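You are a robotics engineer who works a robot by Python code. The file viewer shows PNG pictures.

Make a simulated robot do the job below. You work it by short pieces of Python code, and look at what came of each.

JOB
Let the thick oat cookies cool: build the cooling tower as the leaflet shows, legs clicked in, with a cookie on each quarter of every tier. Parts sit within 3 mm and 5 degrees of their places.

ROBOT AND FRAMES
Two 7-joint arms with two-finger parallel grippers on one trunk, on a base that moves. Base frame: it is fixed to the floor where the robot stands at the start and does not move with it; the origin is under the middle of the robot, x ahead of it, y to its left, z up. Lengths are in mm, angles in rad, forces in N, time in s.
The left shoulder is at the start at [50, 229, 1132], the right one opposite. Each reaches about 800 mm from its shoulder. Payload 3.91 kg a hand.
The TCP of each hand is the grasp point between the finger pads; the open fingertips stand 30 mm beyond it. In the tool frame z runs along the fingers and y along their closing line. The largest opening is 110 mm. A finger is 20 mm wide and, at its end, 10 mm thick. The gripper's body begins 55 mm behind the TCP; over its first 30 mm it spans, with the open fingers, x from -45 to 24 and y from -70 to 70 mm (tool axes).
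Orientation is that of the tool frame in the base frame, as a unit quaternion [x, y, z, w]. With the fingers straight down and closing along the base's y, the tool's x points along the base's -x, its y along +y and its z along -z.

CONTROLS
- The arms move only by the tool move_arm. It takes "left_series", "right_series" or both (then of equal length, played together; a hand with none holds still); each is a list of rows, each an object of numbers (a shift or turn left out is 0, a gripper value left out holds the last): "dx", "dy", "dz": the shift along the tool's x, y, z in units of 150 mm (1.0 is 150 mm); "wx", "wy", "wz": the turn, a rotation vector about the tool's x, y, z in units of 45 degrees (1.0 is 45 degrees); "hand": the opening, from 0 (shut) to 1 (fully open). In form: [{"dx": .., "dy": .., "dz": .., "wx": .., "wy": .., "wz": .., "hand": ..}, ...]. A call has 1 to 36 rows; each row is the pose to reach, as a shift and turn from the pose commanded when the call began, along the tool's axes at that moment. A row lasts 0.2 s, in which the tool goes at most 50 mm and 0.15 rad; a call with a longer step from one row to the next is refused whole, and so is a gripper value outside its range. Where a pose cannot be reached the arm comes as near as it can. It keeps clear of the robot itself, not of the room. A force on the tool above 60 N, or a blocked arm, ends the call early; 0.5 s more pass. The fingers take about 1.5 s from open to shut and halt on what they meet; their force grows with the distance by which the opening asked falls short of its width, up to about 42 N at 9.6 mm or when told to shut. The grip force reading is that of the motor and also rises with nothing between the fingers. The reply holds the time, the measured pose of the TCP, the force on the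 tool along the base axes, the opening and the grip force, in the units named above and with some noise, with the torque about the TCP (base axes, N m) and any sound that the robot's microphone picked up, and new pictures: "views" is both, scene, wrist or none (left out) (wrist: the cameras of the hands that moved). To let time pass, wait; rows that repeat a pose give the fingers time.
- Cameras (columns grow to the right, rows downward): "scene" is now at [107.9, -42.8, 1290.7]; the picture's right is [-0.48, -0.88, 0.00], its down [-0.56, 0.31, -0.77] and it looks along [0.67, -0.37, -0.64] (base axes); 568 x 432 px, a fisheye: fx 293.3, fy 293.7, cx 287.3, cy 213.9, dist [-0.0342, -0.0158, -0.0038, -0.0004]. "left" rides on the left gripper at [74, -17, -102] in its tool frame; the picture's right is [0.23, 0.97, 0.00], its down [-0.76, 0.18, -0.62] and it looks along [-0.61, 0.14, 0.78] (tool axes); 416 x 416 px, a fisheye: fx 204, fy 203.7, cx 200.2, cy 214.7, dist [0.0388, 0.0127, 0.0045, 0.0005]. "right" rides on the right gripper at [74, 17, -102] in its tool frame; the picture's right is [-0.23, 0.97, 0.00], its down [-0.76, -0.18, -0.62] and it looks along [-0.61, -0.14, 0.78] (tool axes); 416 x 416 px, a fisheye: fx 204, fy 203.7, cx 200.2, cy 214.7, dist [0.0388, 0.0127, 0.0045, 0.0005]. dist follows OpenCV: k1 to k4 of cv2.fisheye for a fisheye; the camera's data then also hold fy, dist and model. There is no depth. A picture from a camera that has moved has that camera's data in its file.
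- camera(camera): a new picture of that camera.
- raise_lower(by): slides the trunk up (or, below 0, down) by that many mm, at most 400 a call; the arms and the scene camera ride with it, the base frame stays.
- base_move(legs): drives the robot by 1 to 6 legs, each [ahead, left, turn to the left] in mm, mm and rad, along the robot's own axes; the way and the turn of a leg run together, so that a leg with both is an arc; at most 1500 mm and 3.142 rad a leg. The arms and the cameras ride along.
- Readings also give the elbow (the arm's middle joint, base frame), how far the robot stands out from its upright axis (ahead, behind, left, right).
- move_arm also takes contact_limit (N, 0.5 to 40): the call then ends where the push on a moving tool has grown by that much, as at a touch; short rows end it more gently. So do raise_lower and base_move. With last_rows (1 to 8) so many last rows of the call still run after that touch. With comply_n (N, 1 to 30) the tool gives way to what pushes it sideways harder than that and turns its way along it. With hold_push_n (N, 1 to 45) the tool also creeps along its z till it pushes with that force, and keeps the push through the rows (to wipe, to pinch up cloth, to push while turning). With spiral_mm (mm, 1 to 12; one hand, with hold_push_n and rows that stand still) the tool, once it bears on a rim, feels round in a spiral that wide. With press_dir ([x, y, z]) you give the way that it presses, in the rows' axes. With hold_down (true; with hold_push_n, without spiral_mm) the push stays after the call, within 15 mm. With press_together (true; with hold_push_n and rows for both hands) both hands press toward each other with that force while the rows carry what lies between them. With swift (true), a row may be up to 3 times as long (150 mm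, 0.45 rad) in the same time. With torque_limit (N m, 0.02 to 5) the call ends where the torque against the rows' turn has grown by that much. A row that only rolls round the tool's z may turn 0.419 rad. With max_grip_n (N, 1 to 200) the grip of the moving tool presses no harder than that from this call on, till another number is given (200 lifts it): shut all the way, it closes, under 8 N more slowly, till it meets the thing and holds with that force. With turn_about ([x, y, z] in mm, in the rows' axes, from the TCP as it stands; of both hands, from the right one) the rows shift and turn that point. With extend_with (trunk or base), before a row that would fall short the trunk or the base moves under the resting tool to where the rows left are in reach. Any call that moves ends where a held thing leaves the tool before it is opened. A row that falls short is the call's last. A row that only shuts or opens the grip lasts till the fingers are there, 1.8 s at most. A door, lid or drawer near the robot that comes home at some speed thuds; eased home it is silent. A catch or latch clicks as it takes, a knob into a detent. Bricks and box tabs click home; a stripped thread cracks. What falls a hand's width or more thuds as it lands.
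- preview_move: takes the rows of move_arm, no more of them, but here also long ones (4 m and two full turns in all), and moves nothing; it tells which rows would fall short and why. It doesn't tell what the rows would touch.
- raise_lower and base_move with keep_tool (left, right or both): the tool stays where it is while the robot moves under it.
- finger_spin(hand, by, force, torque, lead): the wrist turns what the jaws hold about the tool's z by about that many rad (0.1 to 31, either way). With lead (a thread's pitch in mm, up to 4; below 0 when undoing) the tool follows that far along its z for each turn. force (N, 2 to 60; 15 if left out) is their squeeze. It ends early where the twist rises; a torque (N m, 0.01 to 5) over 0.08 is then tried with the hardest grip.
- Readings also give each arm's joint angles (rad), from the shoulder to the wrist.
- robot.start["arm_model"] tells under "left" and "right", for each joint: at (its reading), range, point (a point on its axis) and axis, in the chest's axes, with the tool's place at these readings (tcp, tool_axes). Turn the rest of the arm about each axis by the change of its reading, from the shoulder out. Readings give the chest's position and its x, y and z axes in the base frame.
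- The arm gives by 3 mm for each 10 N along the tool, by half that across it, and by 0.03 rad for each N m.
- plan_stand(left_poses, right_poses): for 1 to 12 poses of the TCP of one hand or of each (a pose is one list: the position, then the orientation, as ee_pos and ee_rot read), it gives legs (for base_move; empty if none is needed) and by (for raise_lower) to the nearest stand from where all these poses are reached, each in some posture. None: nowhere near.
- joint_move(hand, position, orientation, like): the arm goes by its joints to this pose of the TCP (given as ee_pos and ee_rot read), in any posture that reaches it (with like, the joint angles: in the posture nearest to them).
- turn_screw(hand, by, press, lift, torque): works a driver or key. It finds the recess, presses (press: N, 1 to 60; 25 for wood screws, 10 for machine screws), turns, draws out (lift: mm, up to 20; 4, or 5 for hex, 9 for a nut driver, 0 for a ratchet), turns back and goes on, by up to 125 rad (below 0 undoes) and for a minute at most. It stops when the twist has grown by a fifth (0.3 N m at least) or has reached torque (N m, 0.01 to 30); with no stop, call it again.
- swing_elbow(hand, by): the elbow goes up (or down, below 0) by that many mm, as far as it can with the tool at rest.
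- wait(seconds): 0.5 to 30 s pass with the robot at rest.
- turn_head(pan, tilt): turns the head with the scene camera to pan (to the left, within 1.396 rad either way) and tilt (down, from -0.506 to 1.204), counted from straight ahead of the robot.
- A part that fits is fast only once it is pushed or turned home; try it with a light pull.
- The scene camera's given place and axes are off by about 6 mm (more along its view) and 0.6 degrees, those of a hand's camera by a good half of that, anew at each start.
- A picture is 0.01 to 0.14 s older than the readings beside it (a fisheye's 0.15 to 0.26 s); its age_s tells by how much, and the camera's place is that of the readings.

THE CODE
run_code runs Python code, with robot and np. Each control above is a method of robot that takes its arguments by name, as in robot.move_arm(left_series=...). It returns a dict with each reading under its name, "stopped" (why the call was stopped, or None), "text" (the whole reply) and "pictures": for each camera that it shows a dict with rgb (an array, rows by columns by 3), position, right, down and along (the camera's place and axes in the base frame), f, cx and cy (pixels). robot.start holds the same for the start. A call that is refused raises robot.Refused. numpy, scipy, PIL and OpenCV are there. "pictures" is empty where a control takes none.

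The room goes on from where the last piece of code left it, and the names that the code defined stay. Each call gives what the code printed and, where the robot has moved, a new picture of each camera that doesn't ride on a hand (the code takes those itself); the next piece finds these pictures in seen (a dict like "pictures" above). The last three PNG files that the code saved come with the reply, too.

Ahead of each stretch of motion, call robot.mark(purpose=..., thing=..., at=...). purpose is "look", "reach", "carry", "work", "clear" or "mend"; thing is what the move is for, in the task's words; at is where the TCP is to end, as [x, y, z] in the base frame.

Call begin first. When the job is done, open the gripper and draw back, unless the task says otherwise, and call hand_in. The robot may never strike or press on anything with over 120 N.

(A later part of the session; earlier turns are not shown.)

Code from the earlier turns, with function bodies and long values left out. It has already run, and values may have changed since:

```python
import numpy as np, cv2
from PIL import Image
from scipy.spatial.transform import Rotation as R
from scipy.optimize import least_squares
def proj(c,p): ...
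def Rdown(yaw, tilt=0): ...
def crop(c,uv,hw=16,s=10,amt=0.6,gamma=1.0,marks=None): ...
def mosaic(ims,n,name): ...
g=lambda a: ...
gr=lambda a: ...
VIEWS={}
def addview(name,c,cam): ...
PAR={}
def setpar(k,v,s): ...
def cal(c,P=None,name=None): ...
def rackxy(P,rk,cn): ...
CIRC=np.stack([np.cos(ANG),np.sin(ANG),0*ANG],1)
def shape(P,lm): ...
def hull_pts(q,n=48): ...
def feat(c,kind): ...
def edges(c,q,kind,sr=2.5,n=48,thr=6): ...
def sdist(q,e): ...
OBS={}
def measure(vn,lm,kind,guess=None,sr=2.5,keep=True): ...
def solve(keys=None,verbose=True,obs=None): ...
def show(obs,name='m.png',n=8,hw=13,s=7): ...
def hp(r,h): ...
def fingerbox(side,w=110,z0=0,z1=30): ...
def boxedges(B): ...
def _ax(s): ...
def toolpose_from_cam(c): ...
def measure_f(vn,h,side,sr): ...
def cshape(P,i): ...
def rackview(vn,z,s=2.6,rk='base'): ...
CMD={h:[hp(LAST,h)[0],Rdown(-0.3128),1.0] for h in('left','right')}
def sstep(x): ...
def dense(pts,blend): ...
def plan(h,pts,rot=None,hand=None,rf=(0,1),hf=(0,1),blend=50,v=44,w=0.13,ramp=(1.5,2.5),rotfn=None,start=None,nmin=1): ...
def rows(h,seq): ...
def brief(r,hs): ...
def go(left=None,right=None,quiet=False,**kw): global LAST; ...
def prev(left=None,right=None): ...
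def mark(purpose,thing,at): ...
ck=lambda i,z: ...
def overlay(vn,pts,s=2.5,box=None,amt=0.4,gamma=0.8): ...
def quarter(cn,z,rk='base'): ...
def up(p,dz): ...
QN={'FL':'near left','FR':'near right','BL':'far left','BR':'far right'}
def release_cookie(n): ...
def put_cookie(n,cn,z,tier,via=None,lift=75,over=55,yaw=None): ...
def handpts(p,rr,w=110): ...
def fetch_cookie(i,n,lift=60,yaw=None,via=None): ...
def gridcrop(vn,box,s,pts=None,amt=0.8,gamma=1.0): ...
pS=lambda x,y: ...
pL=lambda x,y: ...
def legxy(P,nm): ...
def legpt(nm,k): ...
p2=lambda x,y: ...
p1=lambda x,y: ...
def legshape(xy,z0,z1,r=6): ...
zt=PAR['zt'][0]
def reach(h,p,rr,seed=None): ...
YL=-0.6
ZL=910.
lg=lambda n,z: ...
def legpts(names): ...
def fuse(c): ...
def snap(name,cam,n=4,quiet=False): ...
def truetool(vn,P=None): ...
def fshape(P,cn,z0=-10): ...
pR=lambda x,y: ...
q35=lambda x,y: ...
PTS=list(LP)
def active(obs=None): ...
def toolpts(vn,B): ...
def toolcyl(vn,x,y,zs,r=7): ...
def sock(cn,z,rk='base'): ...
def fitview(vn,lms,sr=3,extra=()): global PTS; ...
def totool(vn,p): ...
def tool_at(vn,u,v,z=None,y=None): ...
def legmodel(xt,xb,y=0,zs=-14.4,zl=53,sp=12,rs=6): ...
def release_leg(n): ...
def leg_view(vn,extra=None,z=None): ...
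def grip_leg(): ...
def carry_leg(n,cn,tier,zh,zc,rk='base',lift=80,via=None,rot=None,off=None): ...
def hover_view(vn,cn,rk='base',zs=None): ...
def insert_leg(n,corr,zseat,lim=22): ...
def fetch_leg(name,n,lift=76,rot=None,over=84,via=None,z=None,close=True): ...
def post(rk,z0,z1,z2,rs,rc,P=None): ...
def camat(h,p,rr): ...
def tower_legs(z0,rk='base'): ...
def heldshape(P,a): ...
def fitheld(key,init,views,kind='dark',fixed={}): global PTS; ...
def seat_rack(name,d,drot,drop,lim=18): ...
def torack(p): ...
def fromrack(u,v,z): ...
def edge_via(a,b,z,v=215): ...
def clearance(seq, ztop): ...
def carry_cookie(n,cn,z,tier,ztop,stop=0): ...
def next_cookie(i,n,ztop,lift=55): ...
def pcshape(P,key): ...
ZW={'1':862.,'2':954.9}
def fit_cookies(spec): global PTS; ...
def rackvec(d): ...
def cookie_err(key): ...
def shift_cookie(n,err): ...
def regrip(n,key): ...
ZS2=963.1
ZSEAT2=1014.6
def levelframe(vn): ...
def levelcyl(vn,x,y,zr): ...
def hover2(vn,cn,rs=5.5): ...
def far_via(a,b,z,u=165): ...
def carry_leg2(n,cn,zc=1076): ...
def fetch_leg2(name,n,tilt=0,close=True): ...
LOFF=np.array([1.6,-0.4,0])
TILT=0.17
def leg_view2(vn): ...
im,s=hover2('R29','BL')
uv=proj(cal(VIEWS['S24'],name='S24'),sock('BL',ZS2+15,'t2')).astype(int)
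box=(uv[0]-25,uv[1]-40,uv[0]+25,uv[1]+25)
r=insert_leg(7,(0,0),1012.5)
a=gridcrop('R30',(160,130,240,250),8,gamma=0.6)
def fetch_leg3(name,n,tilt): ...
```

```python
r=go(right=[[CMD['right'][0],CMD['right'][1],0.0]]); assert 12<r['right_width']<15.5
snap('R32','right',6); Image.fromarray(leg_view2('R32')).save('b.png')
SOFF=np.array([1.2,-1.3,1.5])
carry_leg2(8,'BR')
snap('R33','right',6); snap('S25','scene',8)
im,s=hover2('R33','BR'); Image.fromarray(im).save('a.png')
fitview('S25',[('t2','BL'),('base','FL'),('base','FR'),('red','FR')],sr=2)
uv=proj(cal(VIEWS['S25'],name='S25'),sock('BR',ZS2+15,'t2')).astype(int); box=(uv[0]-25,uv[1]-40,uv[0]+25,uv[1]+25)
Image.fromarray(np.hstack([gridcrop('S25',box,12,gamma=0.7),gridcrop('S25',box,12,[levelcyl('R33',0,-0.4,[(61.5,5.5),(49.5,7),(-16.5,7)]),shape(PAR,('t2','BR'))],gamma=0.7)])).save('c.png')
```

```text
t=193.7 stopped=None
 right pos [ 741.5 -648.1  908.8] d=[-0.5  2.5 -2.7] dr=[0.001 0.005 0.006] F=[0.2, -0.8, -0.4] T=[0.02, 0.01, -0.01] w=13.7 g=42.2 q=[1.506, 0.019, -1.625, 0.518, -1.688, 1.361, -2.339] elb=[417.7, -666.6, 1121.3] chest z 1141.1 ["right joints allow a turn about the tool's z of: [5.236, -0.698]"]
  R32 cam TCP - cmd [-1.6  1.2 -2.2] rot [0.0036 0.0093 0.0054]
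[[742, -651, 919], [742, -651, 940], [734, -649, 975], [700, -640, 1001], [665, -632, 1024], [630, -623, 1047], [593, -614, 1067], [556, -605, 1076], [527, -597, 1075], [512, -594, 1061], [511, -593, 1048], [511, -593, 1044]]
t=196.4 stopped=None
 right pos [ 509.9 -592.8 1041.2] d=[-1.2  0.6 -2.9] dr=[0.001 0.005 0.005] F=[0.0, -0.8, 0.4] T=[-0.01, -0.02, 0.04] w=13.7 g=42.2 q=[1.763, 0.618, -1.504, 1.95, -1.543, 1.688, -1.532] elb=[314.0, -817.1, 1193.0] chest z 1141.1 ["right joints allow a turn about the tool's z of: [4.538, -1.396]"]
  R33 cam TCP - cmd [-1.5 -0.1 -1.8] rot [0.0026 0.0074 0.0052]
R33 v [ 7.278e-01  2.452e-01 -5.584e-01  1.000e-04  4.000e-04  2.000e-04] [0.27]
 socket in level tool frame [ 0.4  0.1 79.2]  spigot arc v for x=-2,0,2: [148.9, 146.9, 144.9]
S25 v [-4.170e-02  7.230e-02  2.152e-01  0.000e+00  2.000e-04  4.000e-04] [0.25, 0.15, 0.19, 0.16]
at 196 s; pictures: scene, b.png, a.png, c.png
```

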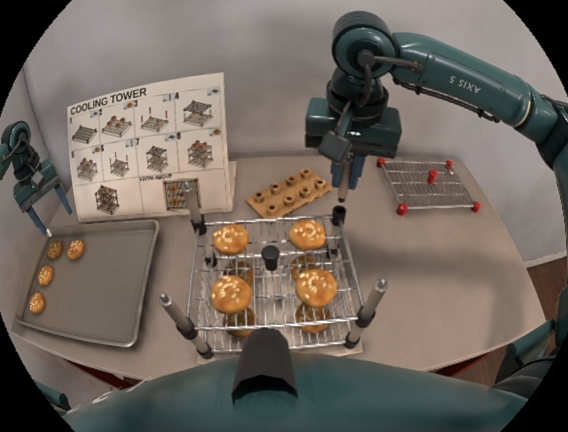

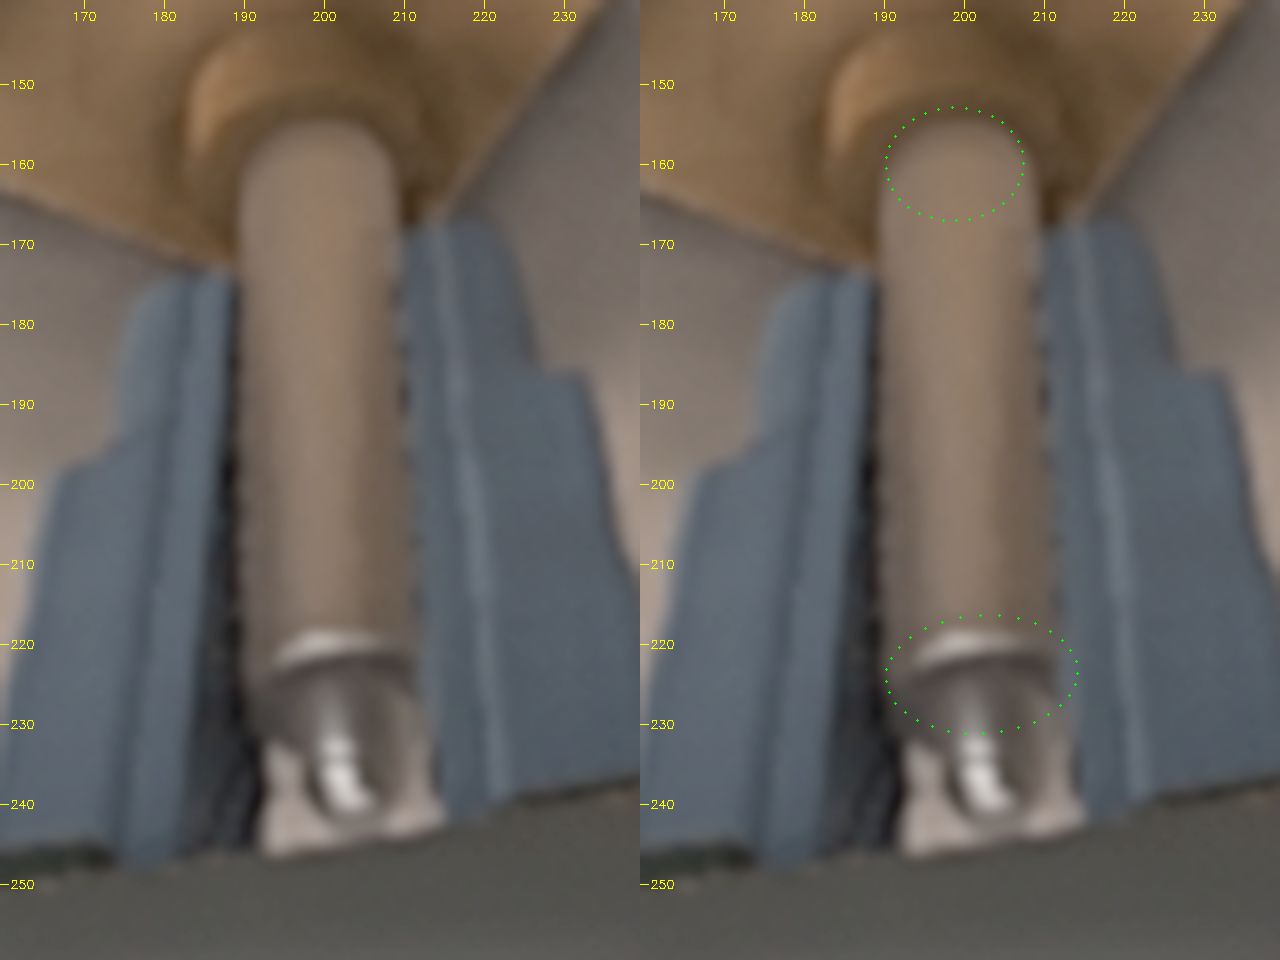

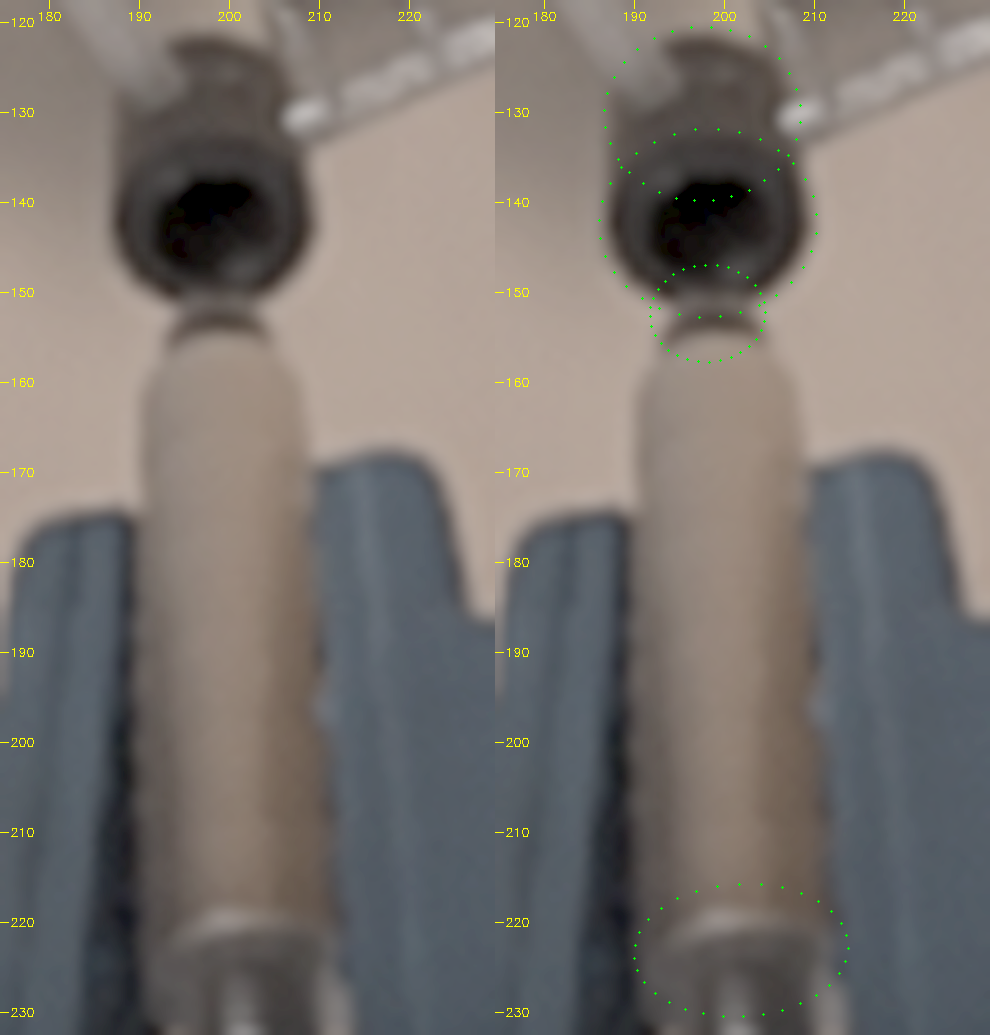

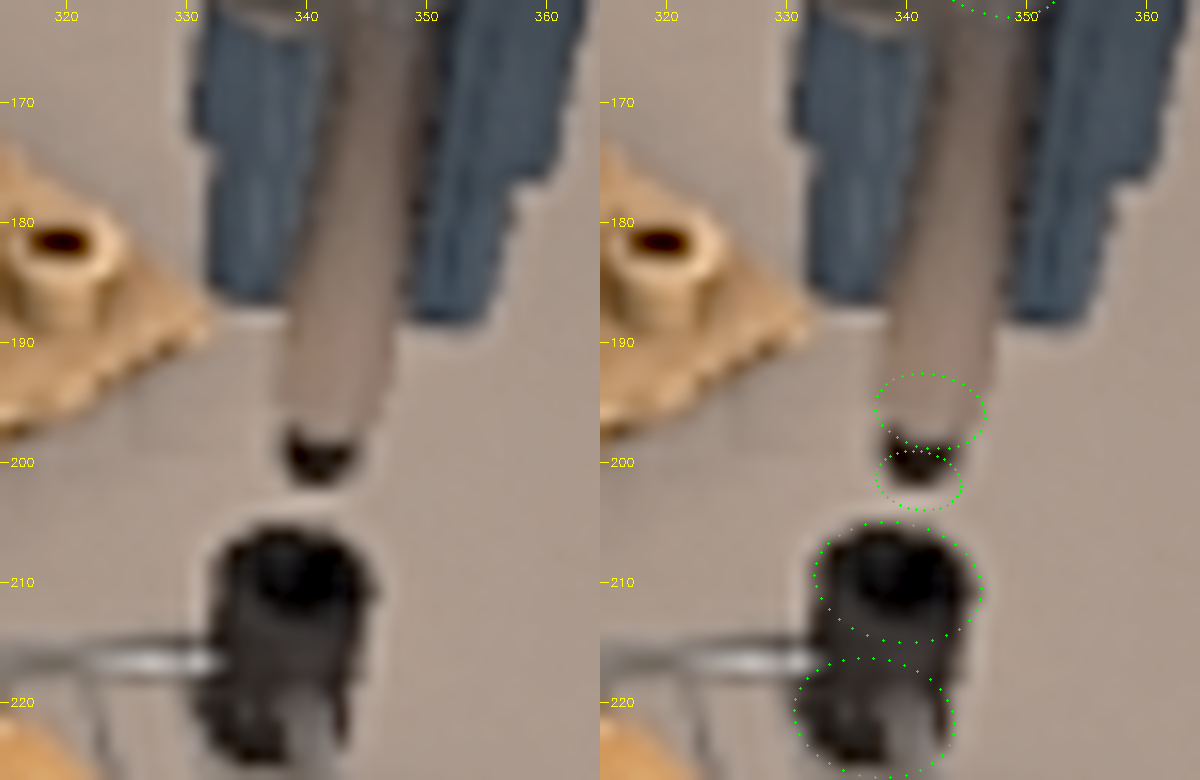

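```python
r=insert_leg(8,(0.7,0.3),1012.5)
snap('R34','right',4); a=gridcrop('R34',(160,130,240,250),8,gamma=0.6)
Image.fromarray(a).save('a.png')
print(CMD['right'][0])
pr=np.array([*rackxy(PAR,'red','C'),zt+56])
for tilt in(0,0.1,0.19):
  for rel in(-0.55,):
    y0=PAR['red'][2]+rel; y1=PAR['base'][2]+rel
    s1=plan('right',[up(CMD['right'][0],80),up(pr,90),pr],Rdown(y0,tilt),40/110,rf=(.2,.8),blend=[22,40])
    pb=np.array([*rackxy(PAR,'base','C'),1104])
    s2=plan('right',[up(pr,60),[540,-830,1122],up(pb,18),pb],Rdown(y1,tilt),start=s1[-1],blend=40)
    print(tilt,rel,len(s1),len(s2),prev(right=s1+s2),reach('right',pr,Rdown(y0,tilt))[0].round(2))
```

```text
t=199.1 stopped=stopped in row 10 (right hand): the force on the tool changed by as much as was asked; the commanded pose now lies on the row's line, as far along as the tool got
 right pos [ 509.6 -593.3 1013.7] d=[-1.1 -0.5 14.1] dr=[0.003 0.005 0.005] F=[-0.9, 1.3, 4.2] T=[0.07, -0.01, 0.01] w=13.7 g=41.7 q=[1.707, 0.625, -1.534, 1.969, -1.606, 1.644, -1.522] elb=[313.7, -821.6, 1180.5] chest z 1140.9 ["right joints allow a turn about the tool's z of: [4.538, -1.396]", 'heard: snap', "stopped in row 10 (right hand): the force on the tool changed by as much as was asked; the commanded pose now lies on the row's line, as far along as the tool got"]
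 z 1013.4 snap
  R34 cam TCP - cmd [-0.7 -0.7 -0.3] rot [0.005  0.0065 0.005 ]
[ 510.65920416 -592.79910841 1013.42751337]
0 -0.55 14 17 every row is in reach [ 1.52  0.61 -1.69  0.6  -1.47  1.45 -2.56]
0.1 -0.55 14 17 every row is in reach [ 1.53  0.7  -1.71  0.81 -1.55  1.36 -2.43]
0.19 -0.55 14 17 every row is in reach [ 1.55  0.76 -1.73  0.95 -1.62  1.29 -2.33]
at 199 s; pictures: scene, a.png
```

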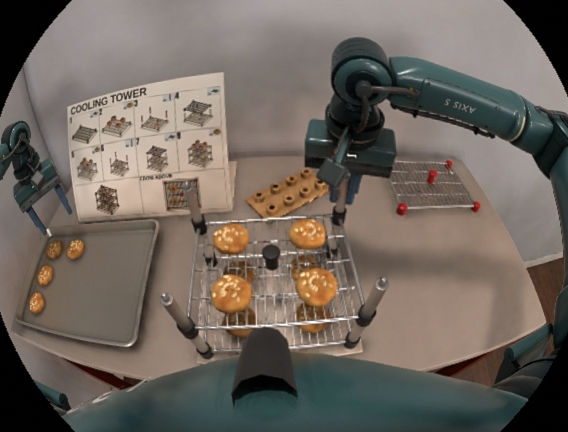

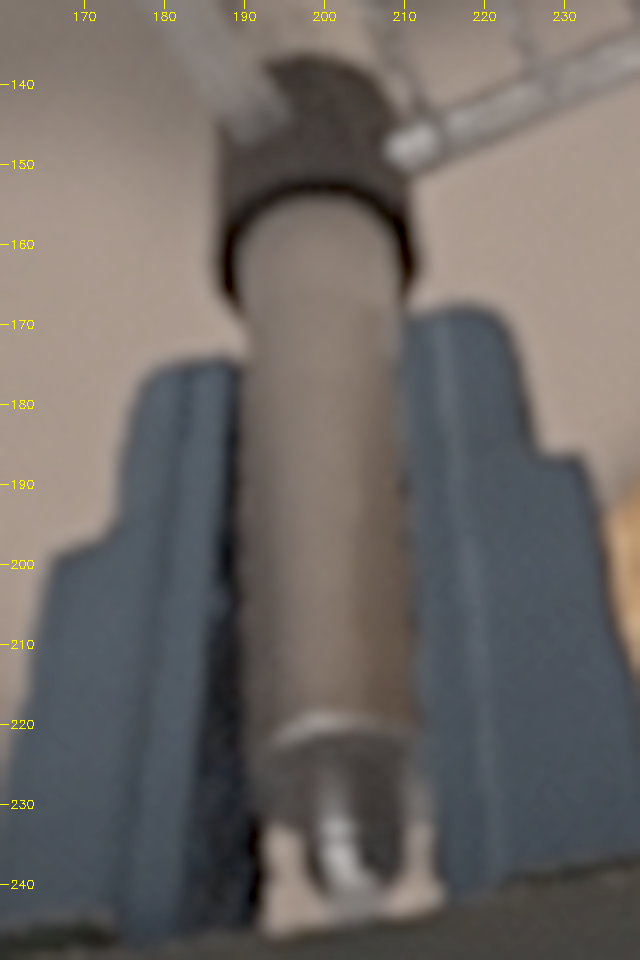

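```python
CMD['right'][1]=R.from_rotvec([0.0035,0.0055,0.005])*CMD['right'][1]; CMD['right'][0]=CMD['right'][0]+np.array([-0.9,0,-0.8])
release_leg(8)
Y0=PAR['red'][2]-0.55; Y1=PAR['t2'][2]-0.55
mark('reach','red rack (top tier) by its knob',pr)
seq=plan('right',[up(CMD['right'][0],80),up(pr,95),pr],Rdown(Y0),40/110,rf=(.25,.8),hf=(.25,.7),blend=[20,40],ramp=(3,5))
print(np.round([x[0] for x in seq]).astype(int).tolist())
t=prev(right=seq); assert t.startswith('every row'),t
r=go(right=seq)
snap('R35','right',6); snap('S26','scene',10)
fitview('R35',[('red','FR'),('red','BL')])
print(totool('R35',np.array([*rackxy(PAR,'red','C'),zt+46])).round(1))
Image.fromarray(overlay('R35',[shape(PAR,('red',c)) for c in QN]+[post('red',16,43,49,8,11)],3.2,(0,0,416,280),gamma=0.7)).save('a.png')
fitview('S26',[('t2',c) for c in QN]+[('base','FL'),('base','FR'),('red','FL')],sr=2)
cc=cal(VIEWS['S26'],name='S26')
mosaic([crop(VIEWS['S26'],proj(cc,sock(c,ZS2+30,'t2')),28,8,0.5,0.75,proj(cc,np.vstack(tower_legs(ZS2,'t2')+[shape(PAR,('t2',c))]))) for c in QN],4,'m.png')
```

```text
[[510, -593, 1020], [510, -593, 1042], [510, -593, 1078], [519, -629, 1082], [529, -669, 1069], [539, -710, 1057], [548, -750, 1044], [558, -791, 1032], [568, -831, 1019], [578, -872, 1007], [588, -912, 993], [593, -933, 962], [594, -935, 932], [594, -935, 910], [594, -935, 897], [594, -935, 893]]
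t=203.3 stopped=None
 right pos [ 593.1 -936.4  894. ] d=[-0.7 -1.8  1.3] dr=[-0.002 -0.004  0.001] F=[-0.3, 0.3, -1.0] T=[0.02, -0.01, 0.0] w=39.9 g=0.1 q=[1.456, 0.609, -1.536, 0.585, -1.597, 1.471, -2.571] elb=[318.2, -822.4, 1112.7] chest z 1143.2 ["right joints allow a turn about the tool's z of: [5.585, -0.349]"]
  R35 cam TCP - cmd [-1.  -2.9  0.4] rot [-0.0011 -0.0035  0.0002]
R35 v [ 1.3332e+00 -8.6810e-01 -4.7270e-01  4.0000e-04  1.2000e-03 -2.0000e-04] [0.14, 0.18]
[ 0.7  0.4 10.7]
S26 v [-3.414e-01  4.958e-01 -2.602e-01  2.000e-04  3.000e-04  6.000e-04] [0.39, 0.33, 0.16, 0.33, 0.28, 0.29, 0.18]
at 203 s; pictures: scene, a.png, m.png
```

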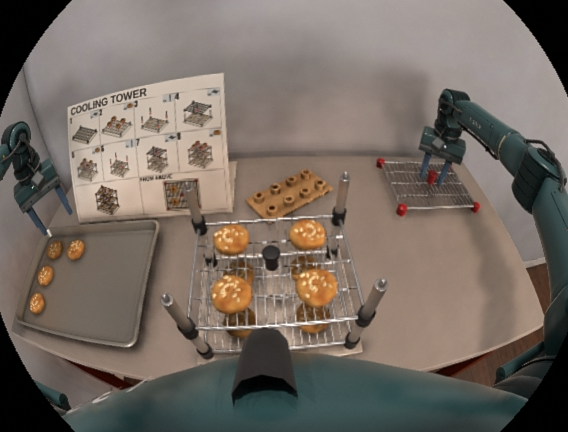

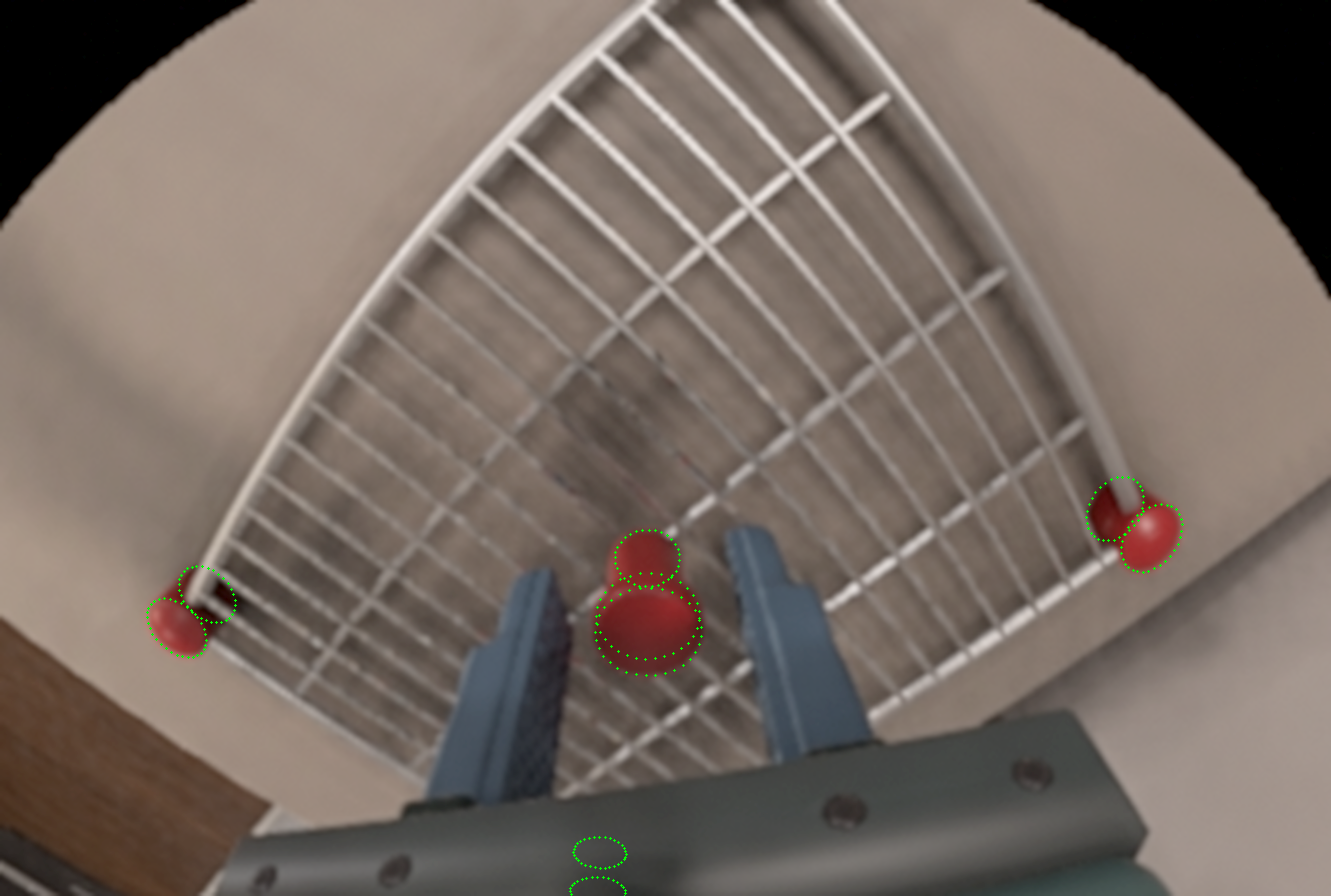

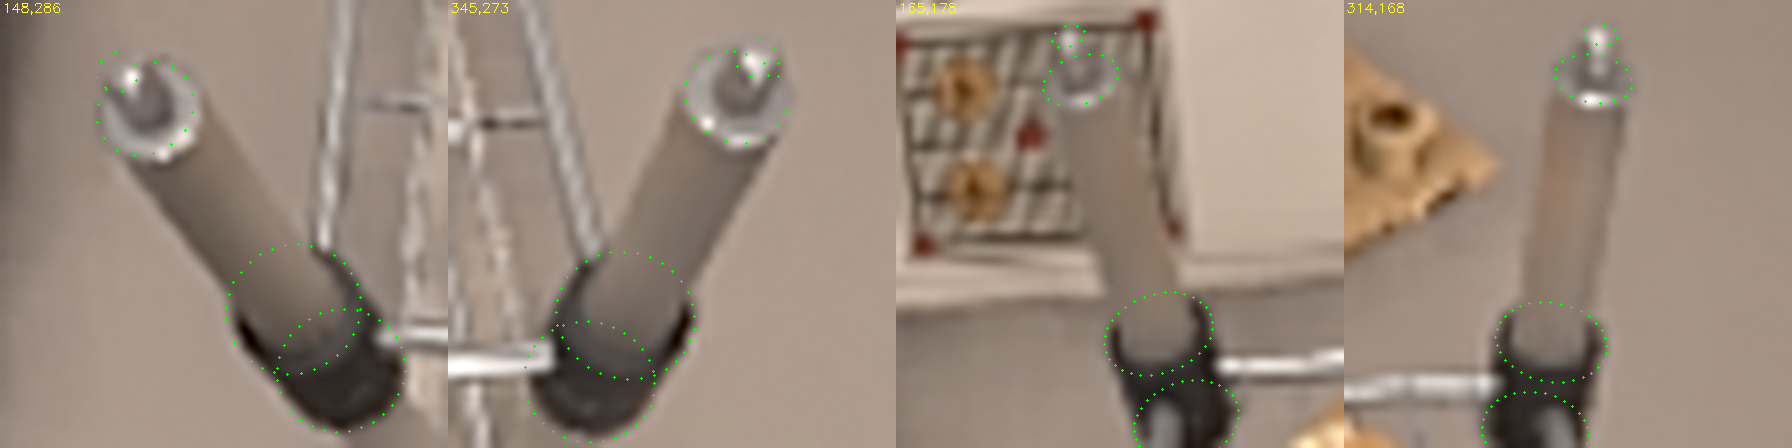

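```python
r=go(right=[[CMD['right'][0],CMD['right'][1],0.0]]); assert 20<r['right_width']<24
pb=np.array([*rackxy(PAR,'t2','C'),1104.])+[-0.6,-1.4,0]
seq=plan('right',[up(CMD['right'][0],60),fromrack(170,-325,1124),up(pb,20),pb],R.from_rotvec([0.001,0.003,0])*Rdown(Y1),rf=(.15,.8),blend=[35,60,16],v=36,ramp=(4,5))
P_=np.array([s[0] for s in seq]); print([(np.round(torack(p)).astype(int).tolist(),int(p[2]-57)) for p in P_])
near=[p[2]-57 for p in P_ if abs(torack(p)[1])<265 and abs(torack(p)[0])<230]; print(min(near)); assert min(near)>1046
t=prev(right=seq); assert t.startswith('every row'),t
mark('carry','red rack onto the four upper legs',up(pb,-18))
r=go(right=seq)
snap('R36','right',6); snap('S27','scene',8)
Image.fromarray(overlay('R36',tower_legs(ZS2,'t2'),3.2,(0,0,416,280),gamma=0.7)).save('a.png')
Image.fromarray(overlay('S27',tower_legs(ZS2,'t2'),4.5,(120,120,430,380),gamma=0.8)).save('b.png')
```

```text
t=204.0 stopped=None
 right pos [ 593.2 -936.4  893.9] d=[-0.6 -1.8  1.2] dr=[-0.002 -0.004  0.001] F=[0.0, -0.2, -0.2] T=[0.01, -0.04, 0.0] w=22.6 g=41.9 q=[1.454, 0.609, -1.536, 0.585, -1.597, 1.47, -2.571] elb=[317.0, -819.1, 1111.5] chest z 1143.2 ["right joints allow a turn about the tool's z of: [5.585, -0.349]"]
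[([273, -412], 840), ([273, -412], 853), ([273, -412], 874), ([266, -406], 904), ([251, -393], 932), ([234, -379], 960), ([218, -365], 987), ([201, -351], 1015), ([184, -335], 1040), ([166, -312], 1058), ([148, -283], 1066), ([132, -252], 1067), ([115, -221], 1067), ([99, -190], 1067), ([83, -159], 1067), ([66, -128], 1067), ([50, -98], 1067), ([34, -67], 1067), ([19, -39], 1067), ([8, -17], 1067), ([1, -4], 1060), ([0, -2], 1050), ([0, -2], 1047)]
1047.0
t=209.1 stopped=None
 right pos [ 460.6 -460.2 1104.6] d=[-0.2 -0.8  0.6] dr=[-0.005 -0.003 -0.005] F=[0.0, 0.6, -1.7] T=[0.02, 0.01, 0.01] w=22.6 g=42.0 q=[2.011, 0.304, -1.524, 1.857, -1.119, 1.623, -1.007] elb=[352.5, -737.5, 1270.0] chest z 1141.4 ["right joints allow a turn about the tool's z of: [4.887, -2.094]"]
  R36 cam TCP - cmd [ 0.5 -1.2  0.8] rot [-0.0066 -0.0021 -0.0023]
at 209 s; pictures: scene, a.png, b.png
```

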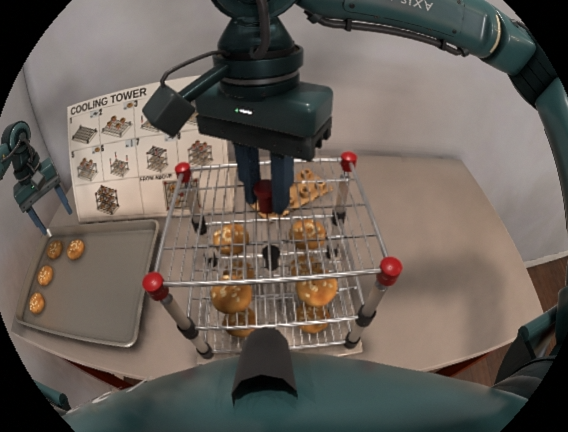

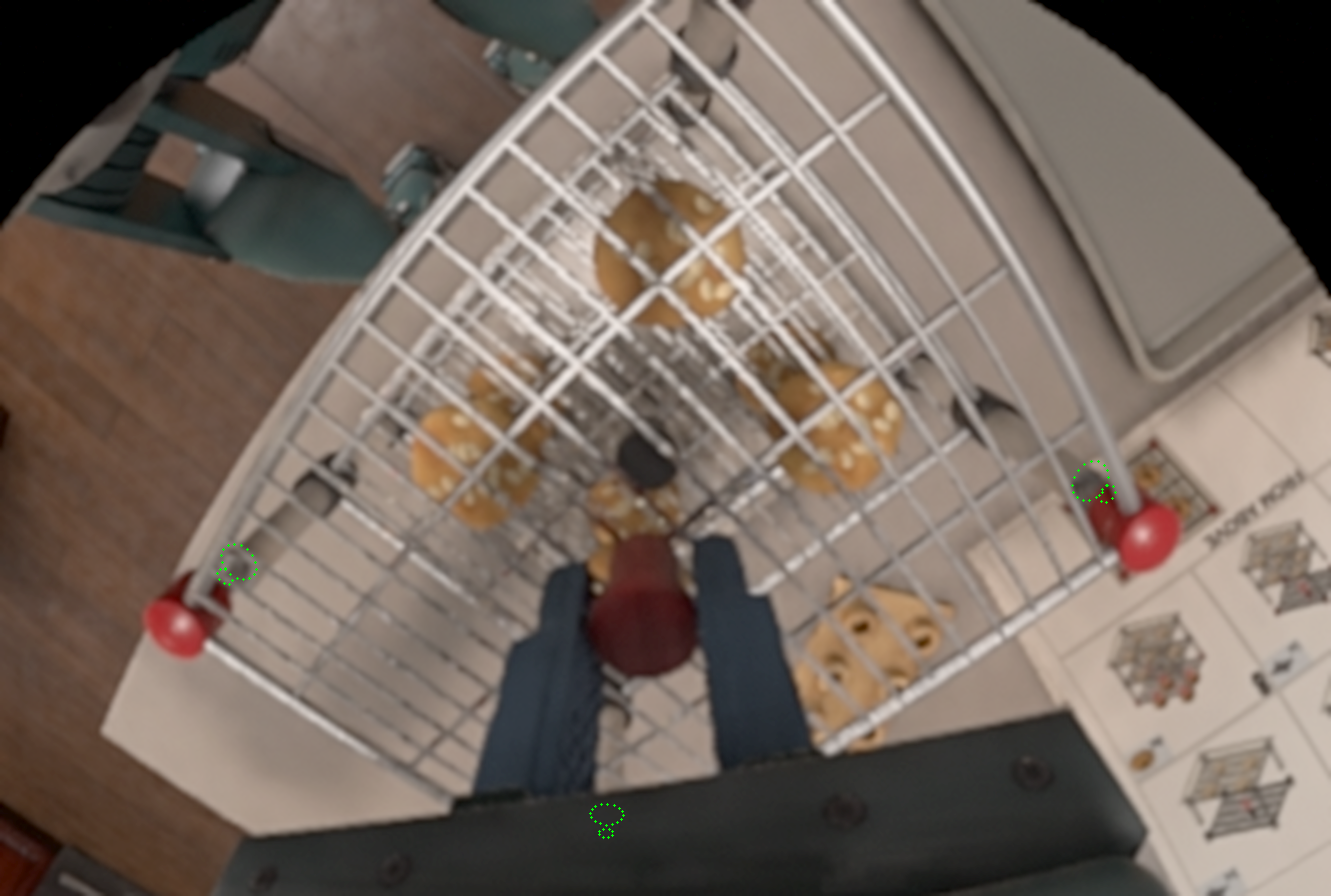

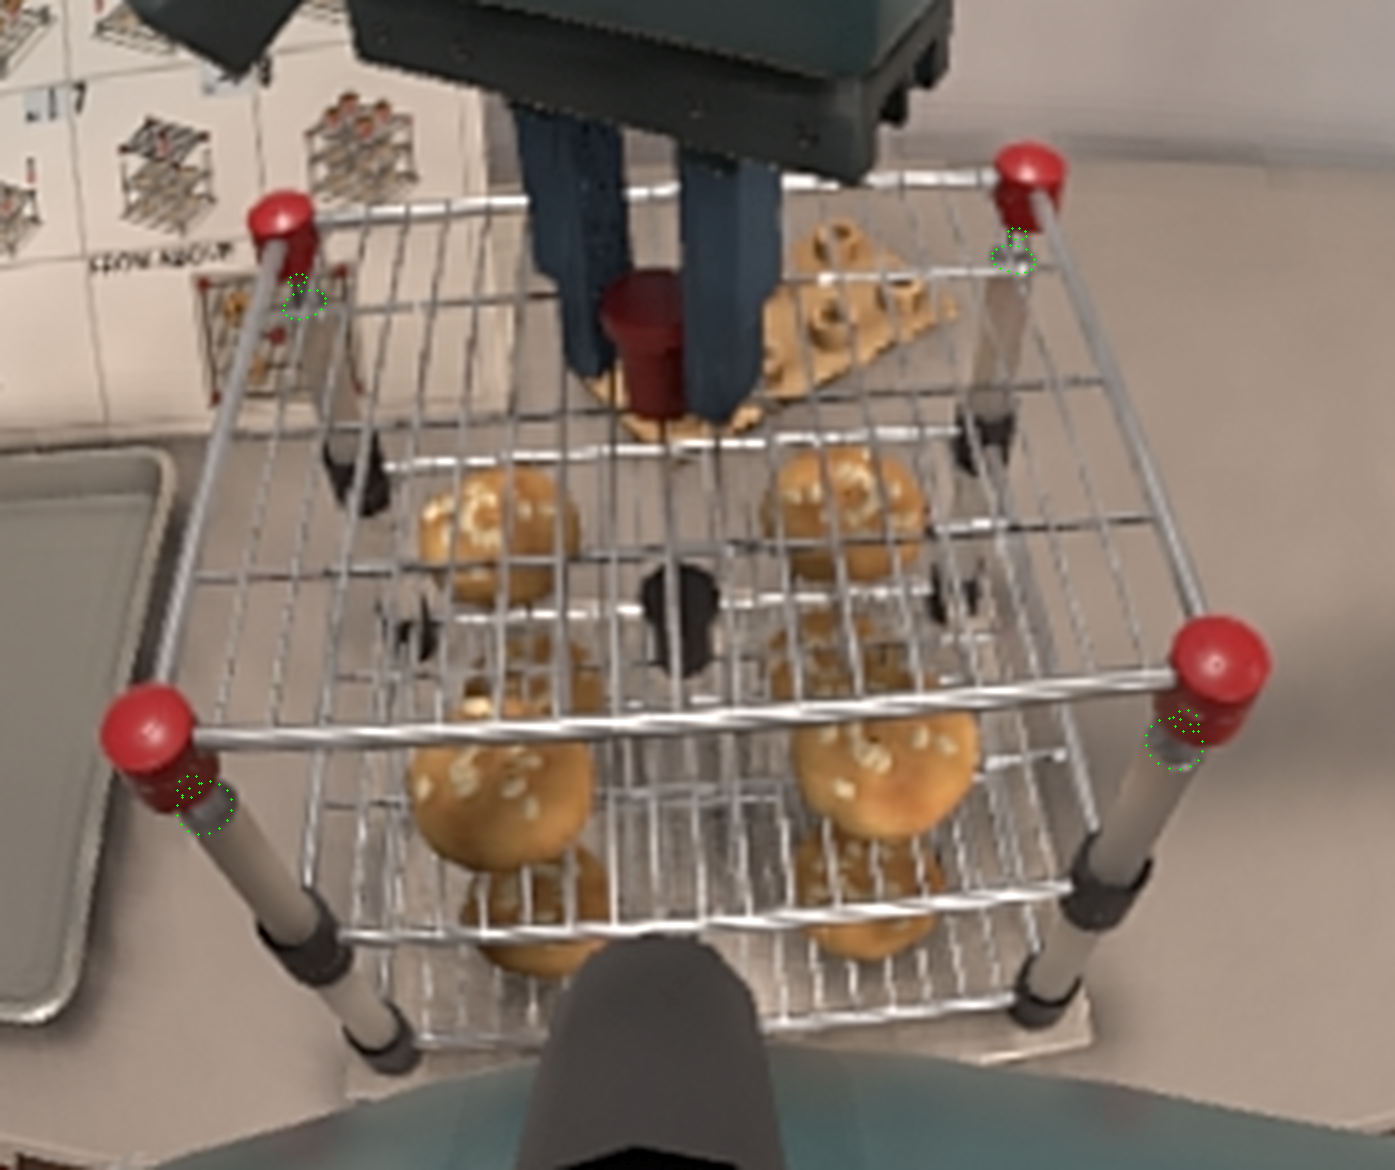

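```python
ob=fitheld('hr1',[*rackxy(PAR,'t2','C'),1047.5,PAR['t2'][2],0,0],{'S27':['FL','FR','BR','BL'],'R36':['FR','BL']},kind='red',fixed={'S27':[('t2','FL'),('t2','FR'),('t2','BL'),('t2','BR'),('base','FL'),('base','FR')],'R36':[('t2','FR'),('t2','BL')]})
print({c:(heldshape(PAR,('hr1',c))[:32].mean(0)-[*rackxy(PAR,'t2',c),0]).round(1).tolist() for c in QN})
show(ob,hw=20,s=6,n=7)
```

```text
hr1 [ 4.5955140e+02 -4.5737480e+02  1.0477118e+03 -3.2340000e-01
 -3.9000000e-03  2.4000000e-03] [0.21, 0.16, 0.19, 0.26, 0.22, 0.22, 0.33, 0.25, 0.22, 0.47, 0.33, 0.29, 0.3, 0.34] {'S27': array([-0.3,  0.4, -0.4]), 'R36': array([ 0.8, -2.6, -1.1])}
 base [ 4.616903e+02 -4.579150e+02 -3.155000e-01] offsets {'FL': [-1.1, 0.9, 1047.3], 'FR': [-2.8, 1.5, 1048.3], 'BL': [-1.5, -0.4, 1047.1], 'BR': [-3.2, 0.2, 1048.1]}
{'FL': [-1.2, 0.8, 1047.3], 'FR': [-2.1, 1.1, 1048.3], 'BL': [-1.5, 0.1, 1047.1], 'BR': [-2.4, 0.4, 1048.1]}
at 209 s; pictures: m.png
```

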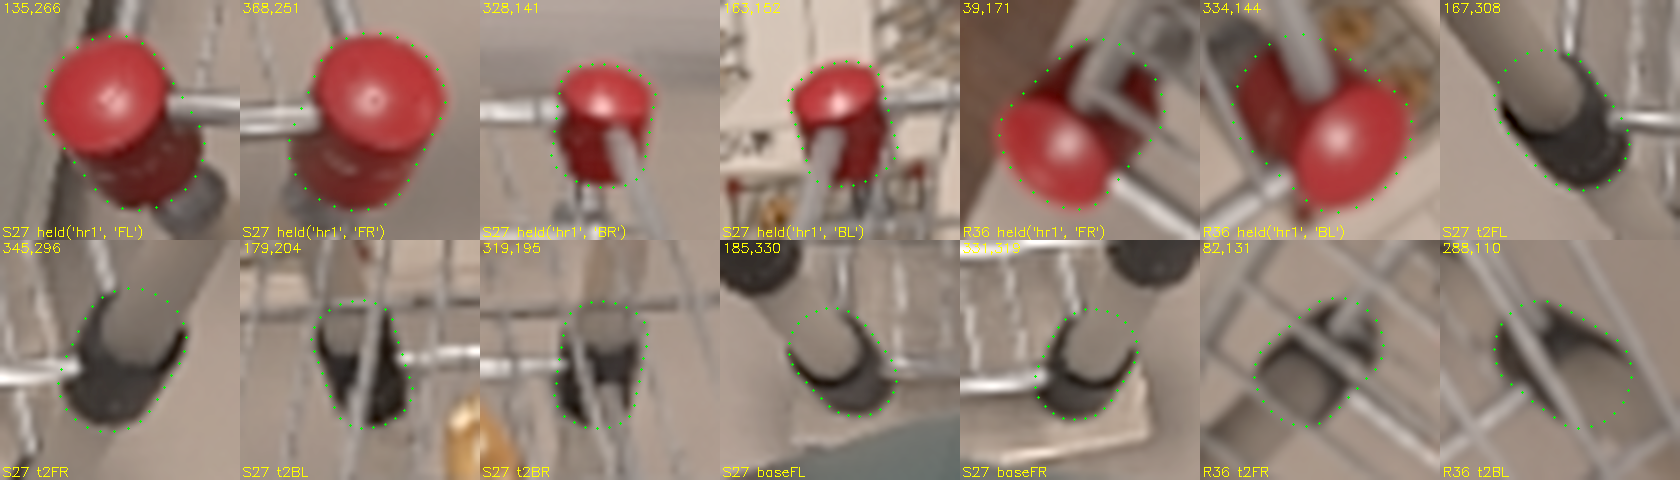

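```python
r=seat_rack('red rack down onto the legs',(1.5,-1.0),[0.004,-0.002,0.004],18.6)
snap('R37','right',6); snap('S28','scene',8)
ob=fitheld('hr2',[*rackxy(PAR,'t2','C'),CMD['right'][0][2]-57,PAR['t2'][2],0,0],{'S28':['FL','FR','BR','BL'],'R37':['FR','BL']},kind='red',fixed={'S28':[('t2','FL'),('t2','FR'),('t2','BL'),('t2','BR'),('base','FL'),('base','FR')]})
show(ob,hw=20,s=7,n=6)
Image.fromarray(overlay('S28',None,4.5,(120,120,430,380),gamma=0.8)).save('b.png')
```

```text
t=211.4 stopped=stopped in row 8 (right hand): the force on the tool changed by as much as was asked; the commanded pose now lies on the row's line, as far along as the tool got
 right pos [ 462.8 -459.3 1085.3] d=[0.5 1.1 7.8] dr=[ 0.001 -0.008 -0.006] F=[-0.4, -0.2, 0.3] T=[0.07, -0.09, 0.09] w=22.6 g=42.3 q=[1.974, 0.314, -1.543, 1.887, -1.162, 1.588, -1.0] elb=[356.6, -740.2, 1258.5] chest z 1141.2 ["right joints allow a turn about the tool's z of: [4.887, -2.094]", "stopped in row 8 (right hand): the force on the tool changed by as much as was asked; the commanded pose now lies on the row's line, as far along as the tool got"]
 z 1085.3
  R37 cam TCP - cmd [0.6 0.9 0. ] rot [ 0.0004 -0.0051 -0.0046]
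hr2 [ 4.6209230e+02 -4.5854100e+02  1.0287924e+03 -3.1810000e-01
 -5.0000000e-04 -1.6000000e-03] [0.2, 0.18, 0.26, 0.17, 0.14, 0.22, 0.29, 0.28, 0.24, 0.34, 0.32, 0.32] {'S28': array([-0.3,  0.5, -0.2]), 'R37': array([ 0.3, -0.7,  0.1])}
 base [ 4.616903e+02 -4.579150e+02 -3.155000e-01] offsets {'FL': [0.8, -0.5, 1028.7], 'FR': [0.2, -0.3, 1028.6], 'BL': [0.6, -0.9, 1028.9], 'BR': [0.0, -0.8, 1028.9]}
at 211 s; pictures: scene, m.png, b.png
```

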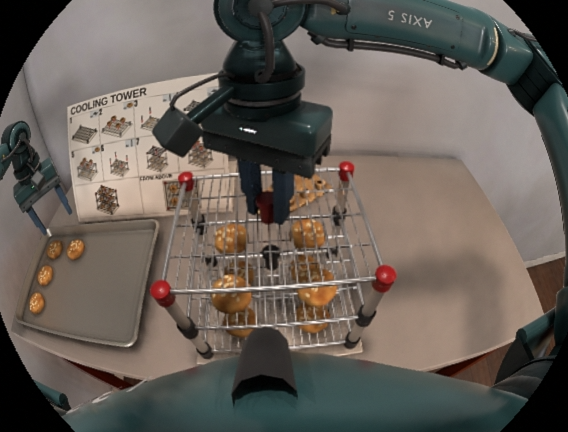

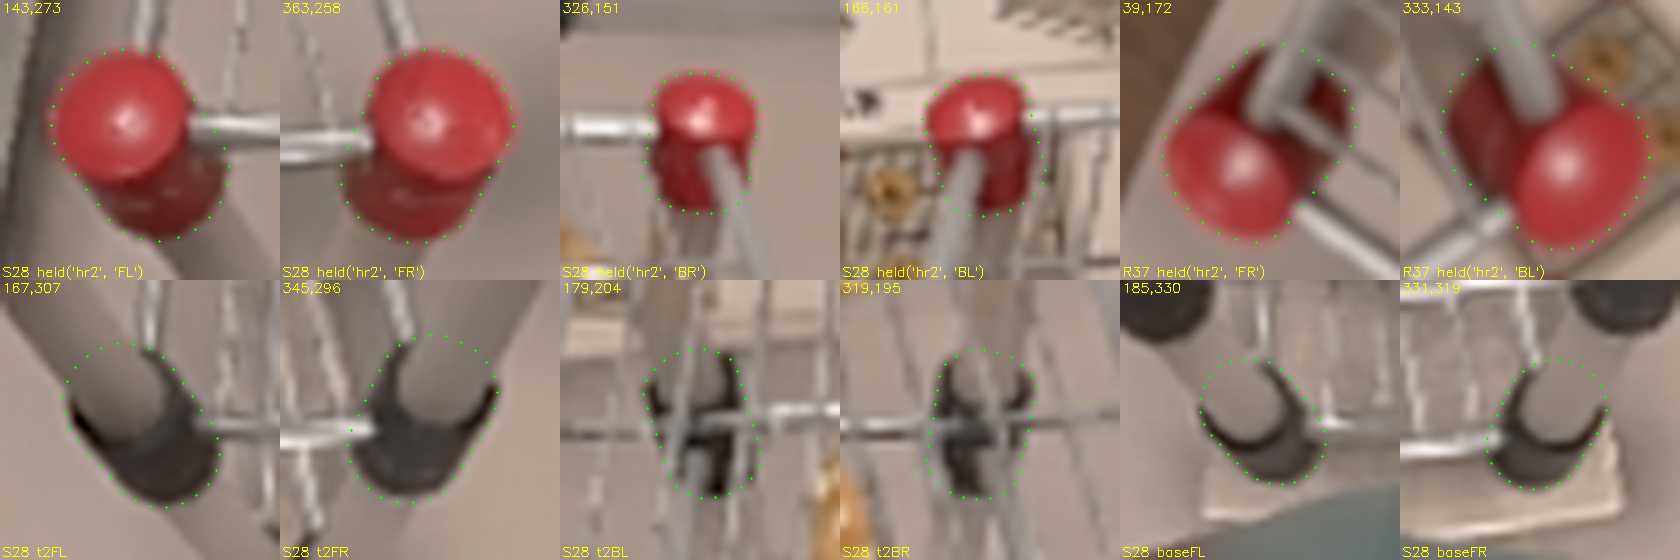

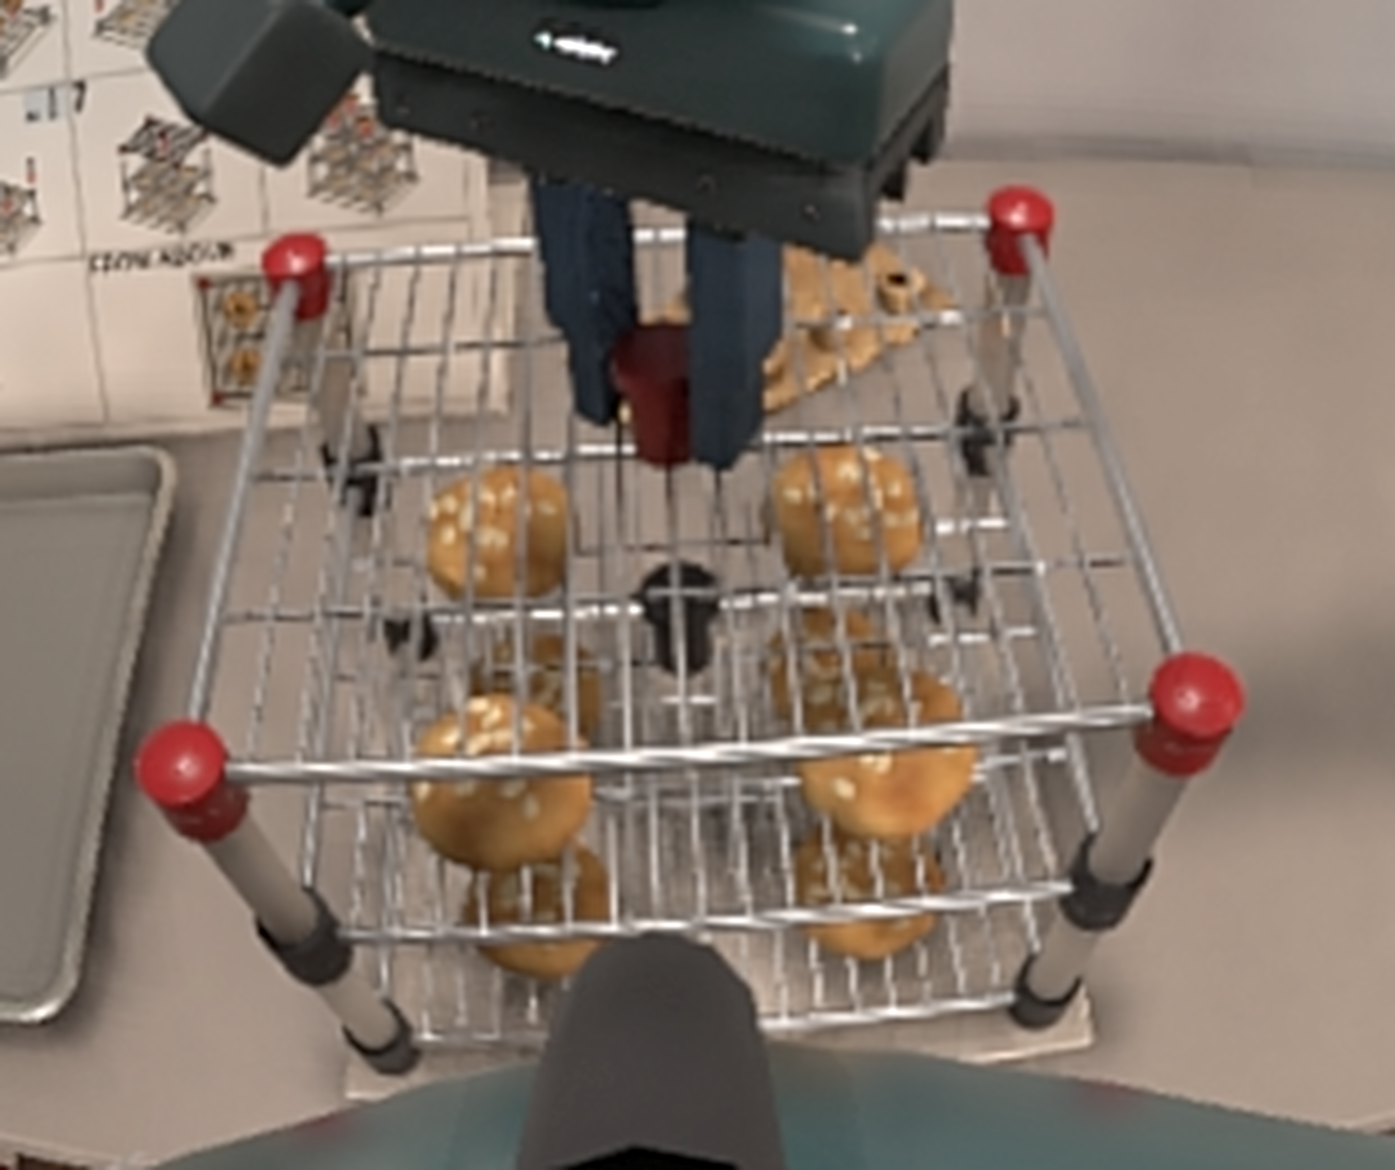

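```python
rest=np.array([480,-810,1120.])
mark('clear','red rack',rest)
go(right=[[CMD['right'][0],CMD['right'][1],40/110]],quiet=True)
seq=plan('right',[up(CMD['right'][0],60),rest],hand=70/110,hf=(.3,.9),blend=26,ramp=(3,3))
t=prev(right=seq); assert t.startswith('every row'),t
r=go(right=seq)
snap('S29','scene',10)
ob=fitheld('hr3',PAR['hr2'],{'S29':['FL','FR','BR','BL']},kind='red',fixed={'S29':[('t2','FL'),('t2','FR'),('base','FL'),('base','FR')]})
def inhand(vn,zb=33.7):
    # cookie centre in the tool frame, its underside zb beyond the TCP
    c=dict(VIEWS[vn]); cc=cal(c); p,rr=toolpose_from_cam(c); z0,z1,z2,k=PAR['cs']
    sh=lambda x:rr.apply(np.vstack([CIRC*x[2]*0.97+[x[0],x[1],zb-z0],CIRC*x[2]+[x[0],x[1],zb-z1],CIRC*x[2]*k+[x[0],x[1],zb-z2]]))+p
    x=np.array([-1,0,27.])
    for sr in(6,3):
        e=edges(c,proj(cc,sh(x)),'cookie',sr); x=least_squares(lambda x:sdist(proj(cc,sh(x)),e)+0.3,x,loss='soft_l1',f_scale=0.4).x
    return x
for vn in('L3','L5','L6','L7','L8','L10','L11','L12','L13'): print(vn,inhand(vn).round(1))
ZW['0']=840.8
for i in(3,7,10,11):
    key=f'pc0{i}'; setpar(key,[*PAR[f'ck{i}'][:2],27.5],[5,5,1.5]); keep=PTS; PTS=[]
    for it in range(2):
        o_=[(v,('pc',key)) for v in['S2','L1','S20']+(['L19'] if i==10 else []) if measure(v,('pc',key),'cookie',sr=4 if it==0 else 2.5) is not None]
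        solve([key],verbose=False,obs=o_)
    PTS=keep; print(i,PAR[key].round(1),PAR[f'ck{i}'].round(1))
    for o in o_: OBS.pop(o)
```

```text
t=214.9 stopped=None
 right pos [ 478.2 -809.4 1121.3] d=[-1.8  0.6  1.3] dr=[ 0.002  0.    -0.004] F=[0.1, 0.3, -0.1] T=[0.02, 0.02, 0.0] w=69.8 g=0.2 q=[1.936, 1.002, -1.543, 1.574, -1.358, 1.902, -1.972] elb=[202.7, -873.9, 1211.1] chest z 1141.8 ["right joints allow a turn about the tool's z of: [5.061, -1.047]"]
hr3 [ 4.6188720e+02 -4.5847790e+02  1.0286923e+03 -3.1870000e-01
  8.0000000e-04 -2.6000000e-03] [0.14, 0.23, 0.18, 0.23, 0.29, 0.35, 0.36, 0.2] {'S29': array([-0.3,  0.4, -0.2])}
 base [ 4.616903e+02 -4.579150e+02 -3.155000e-01] offsets {'FL': [0.6, -0.4, 1028.7], 'FR': [-0.1, -0.2, 1028.3], 'BL': [0.4, -0.9, 1029.1], 'BR': [-0.2, -0.7, 1028.7]}
L3 [-1.6  0.5 27.4]
L5 [-1.2  0.5 27.5]
L6 [-2.9  0.6 27.8]
L7 [-2.5  1.4 27.8]
L8 [-2.2 -0.2 27.7]
L10 [-3.1  0.3 27.2]
L11 [-3.9  1.5 27.4]
L12 [-3.2  0.3 27.3]
L13 [-4.  -0.9 27.4]
3 [607.5  67.7  29.5] [607.   63.9  28.6]
7 [681.4  42.8  30.1] [680.5  39.2  29. ]
10 [731.3 -57.6  28.9] [729.7 -61.1  28.4]
11 [755.8  18.7  29.7] [754.1  14.9  28.6]
at 215 s; pictures: scene
```

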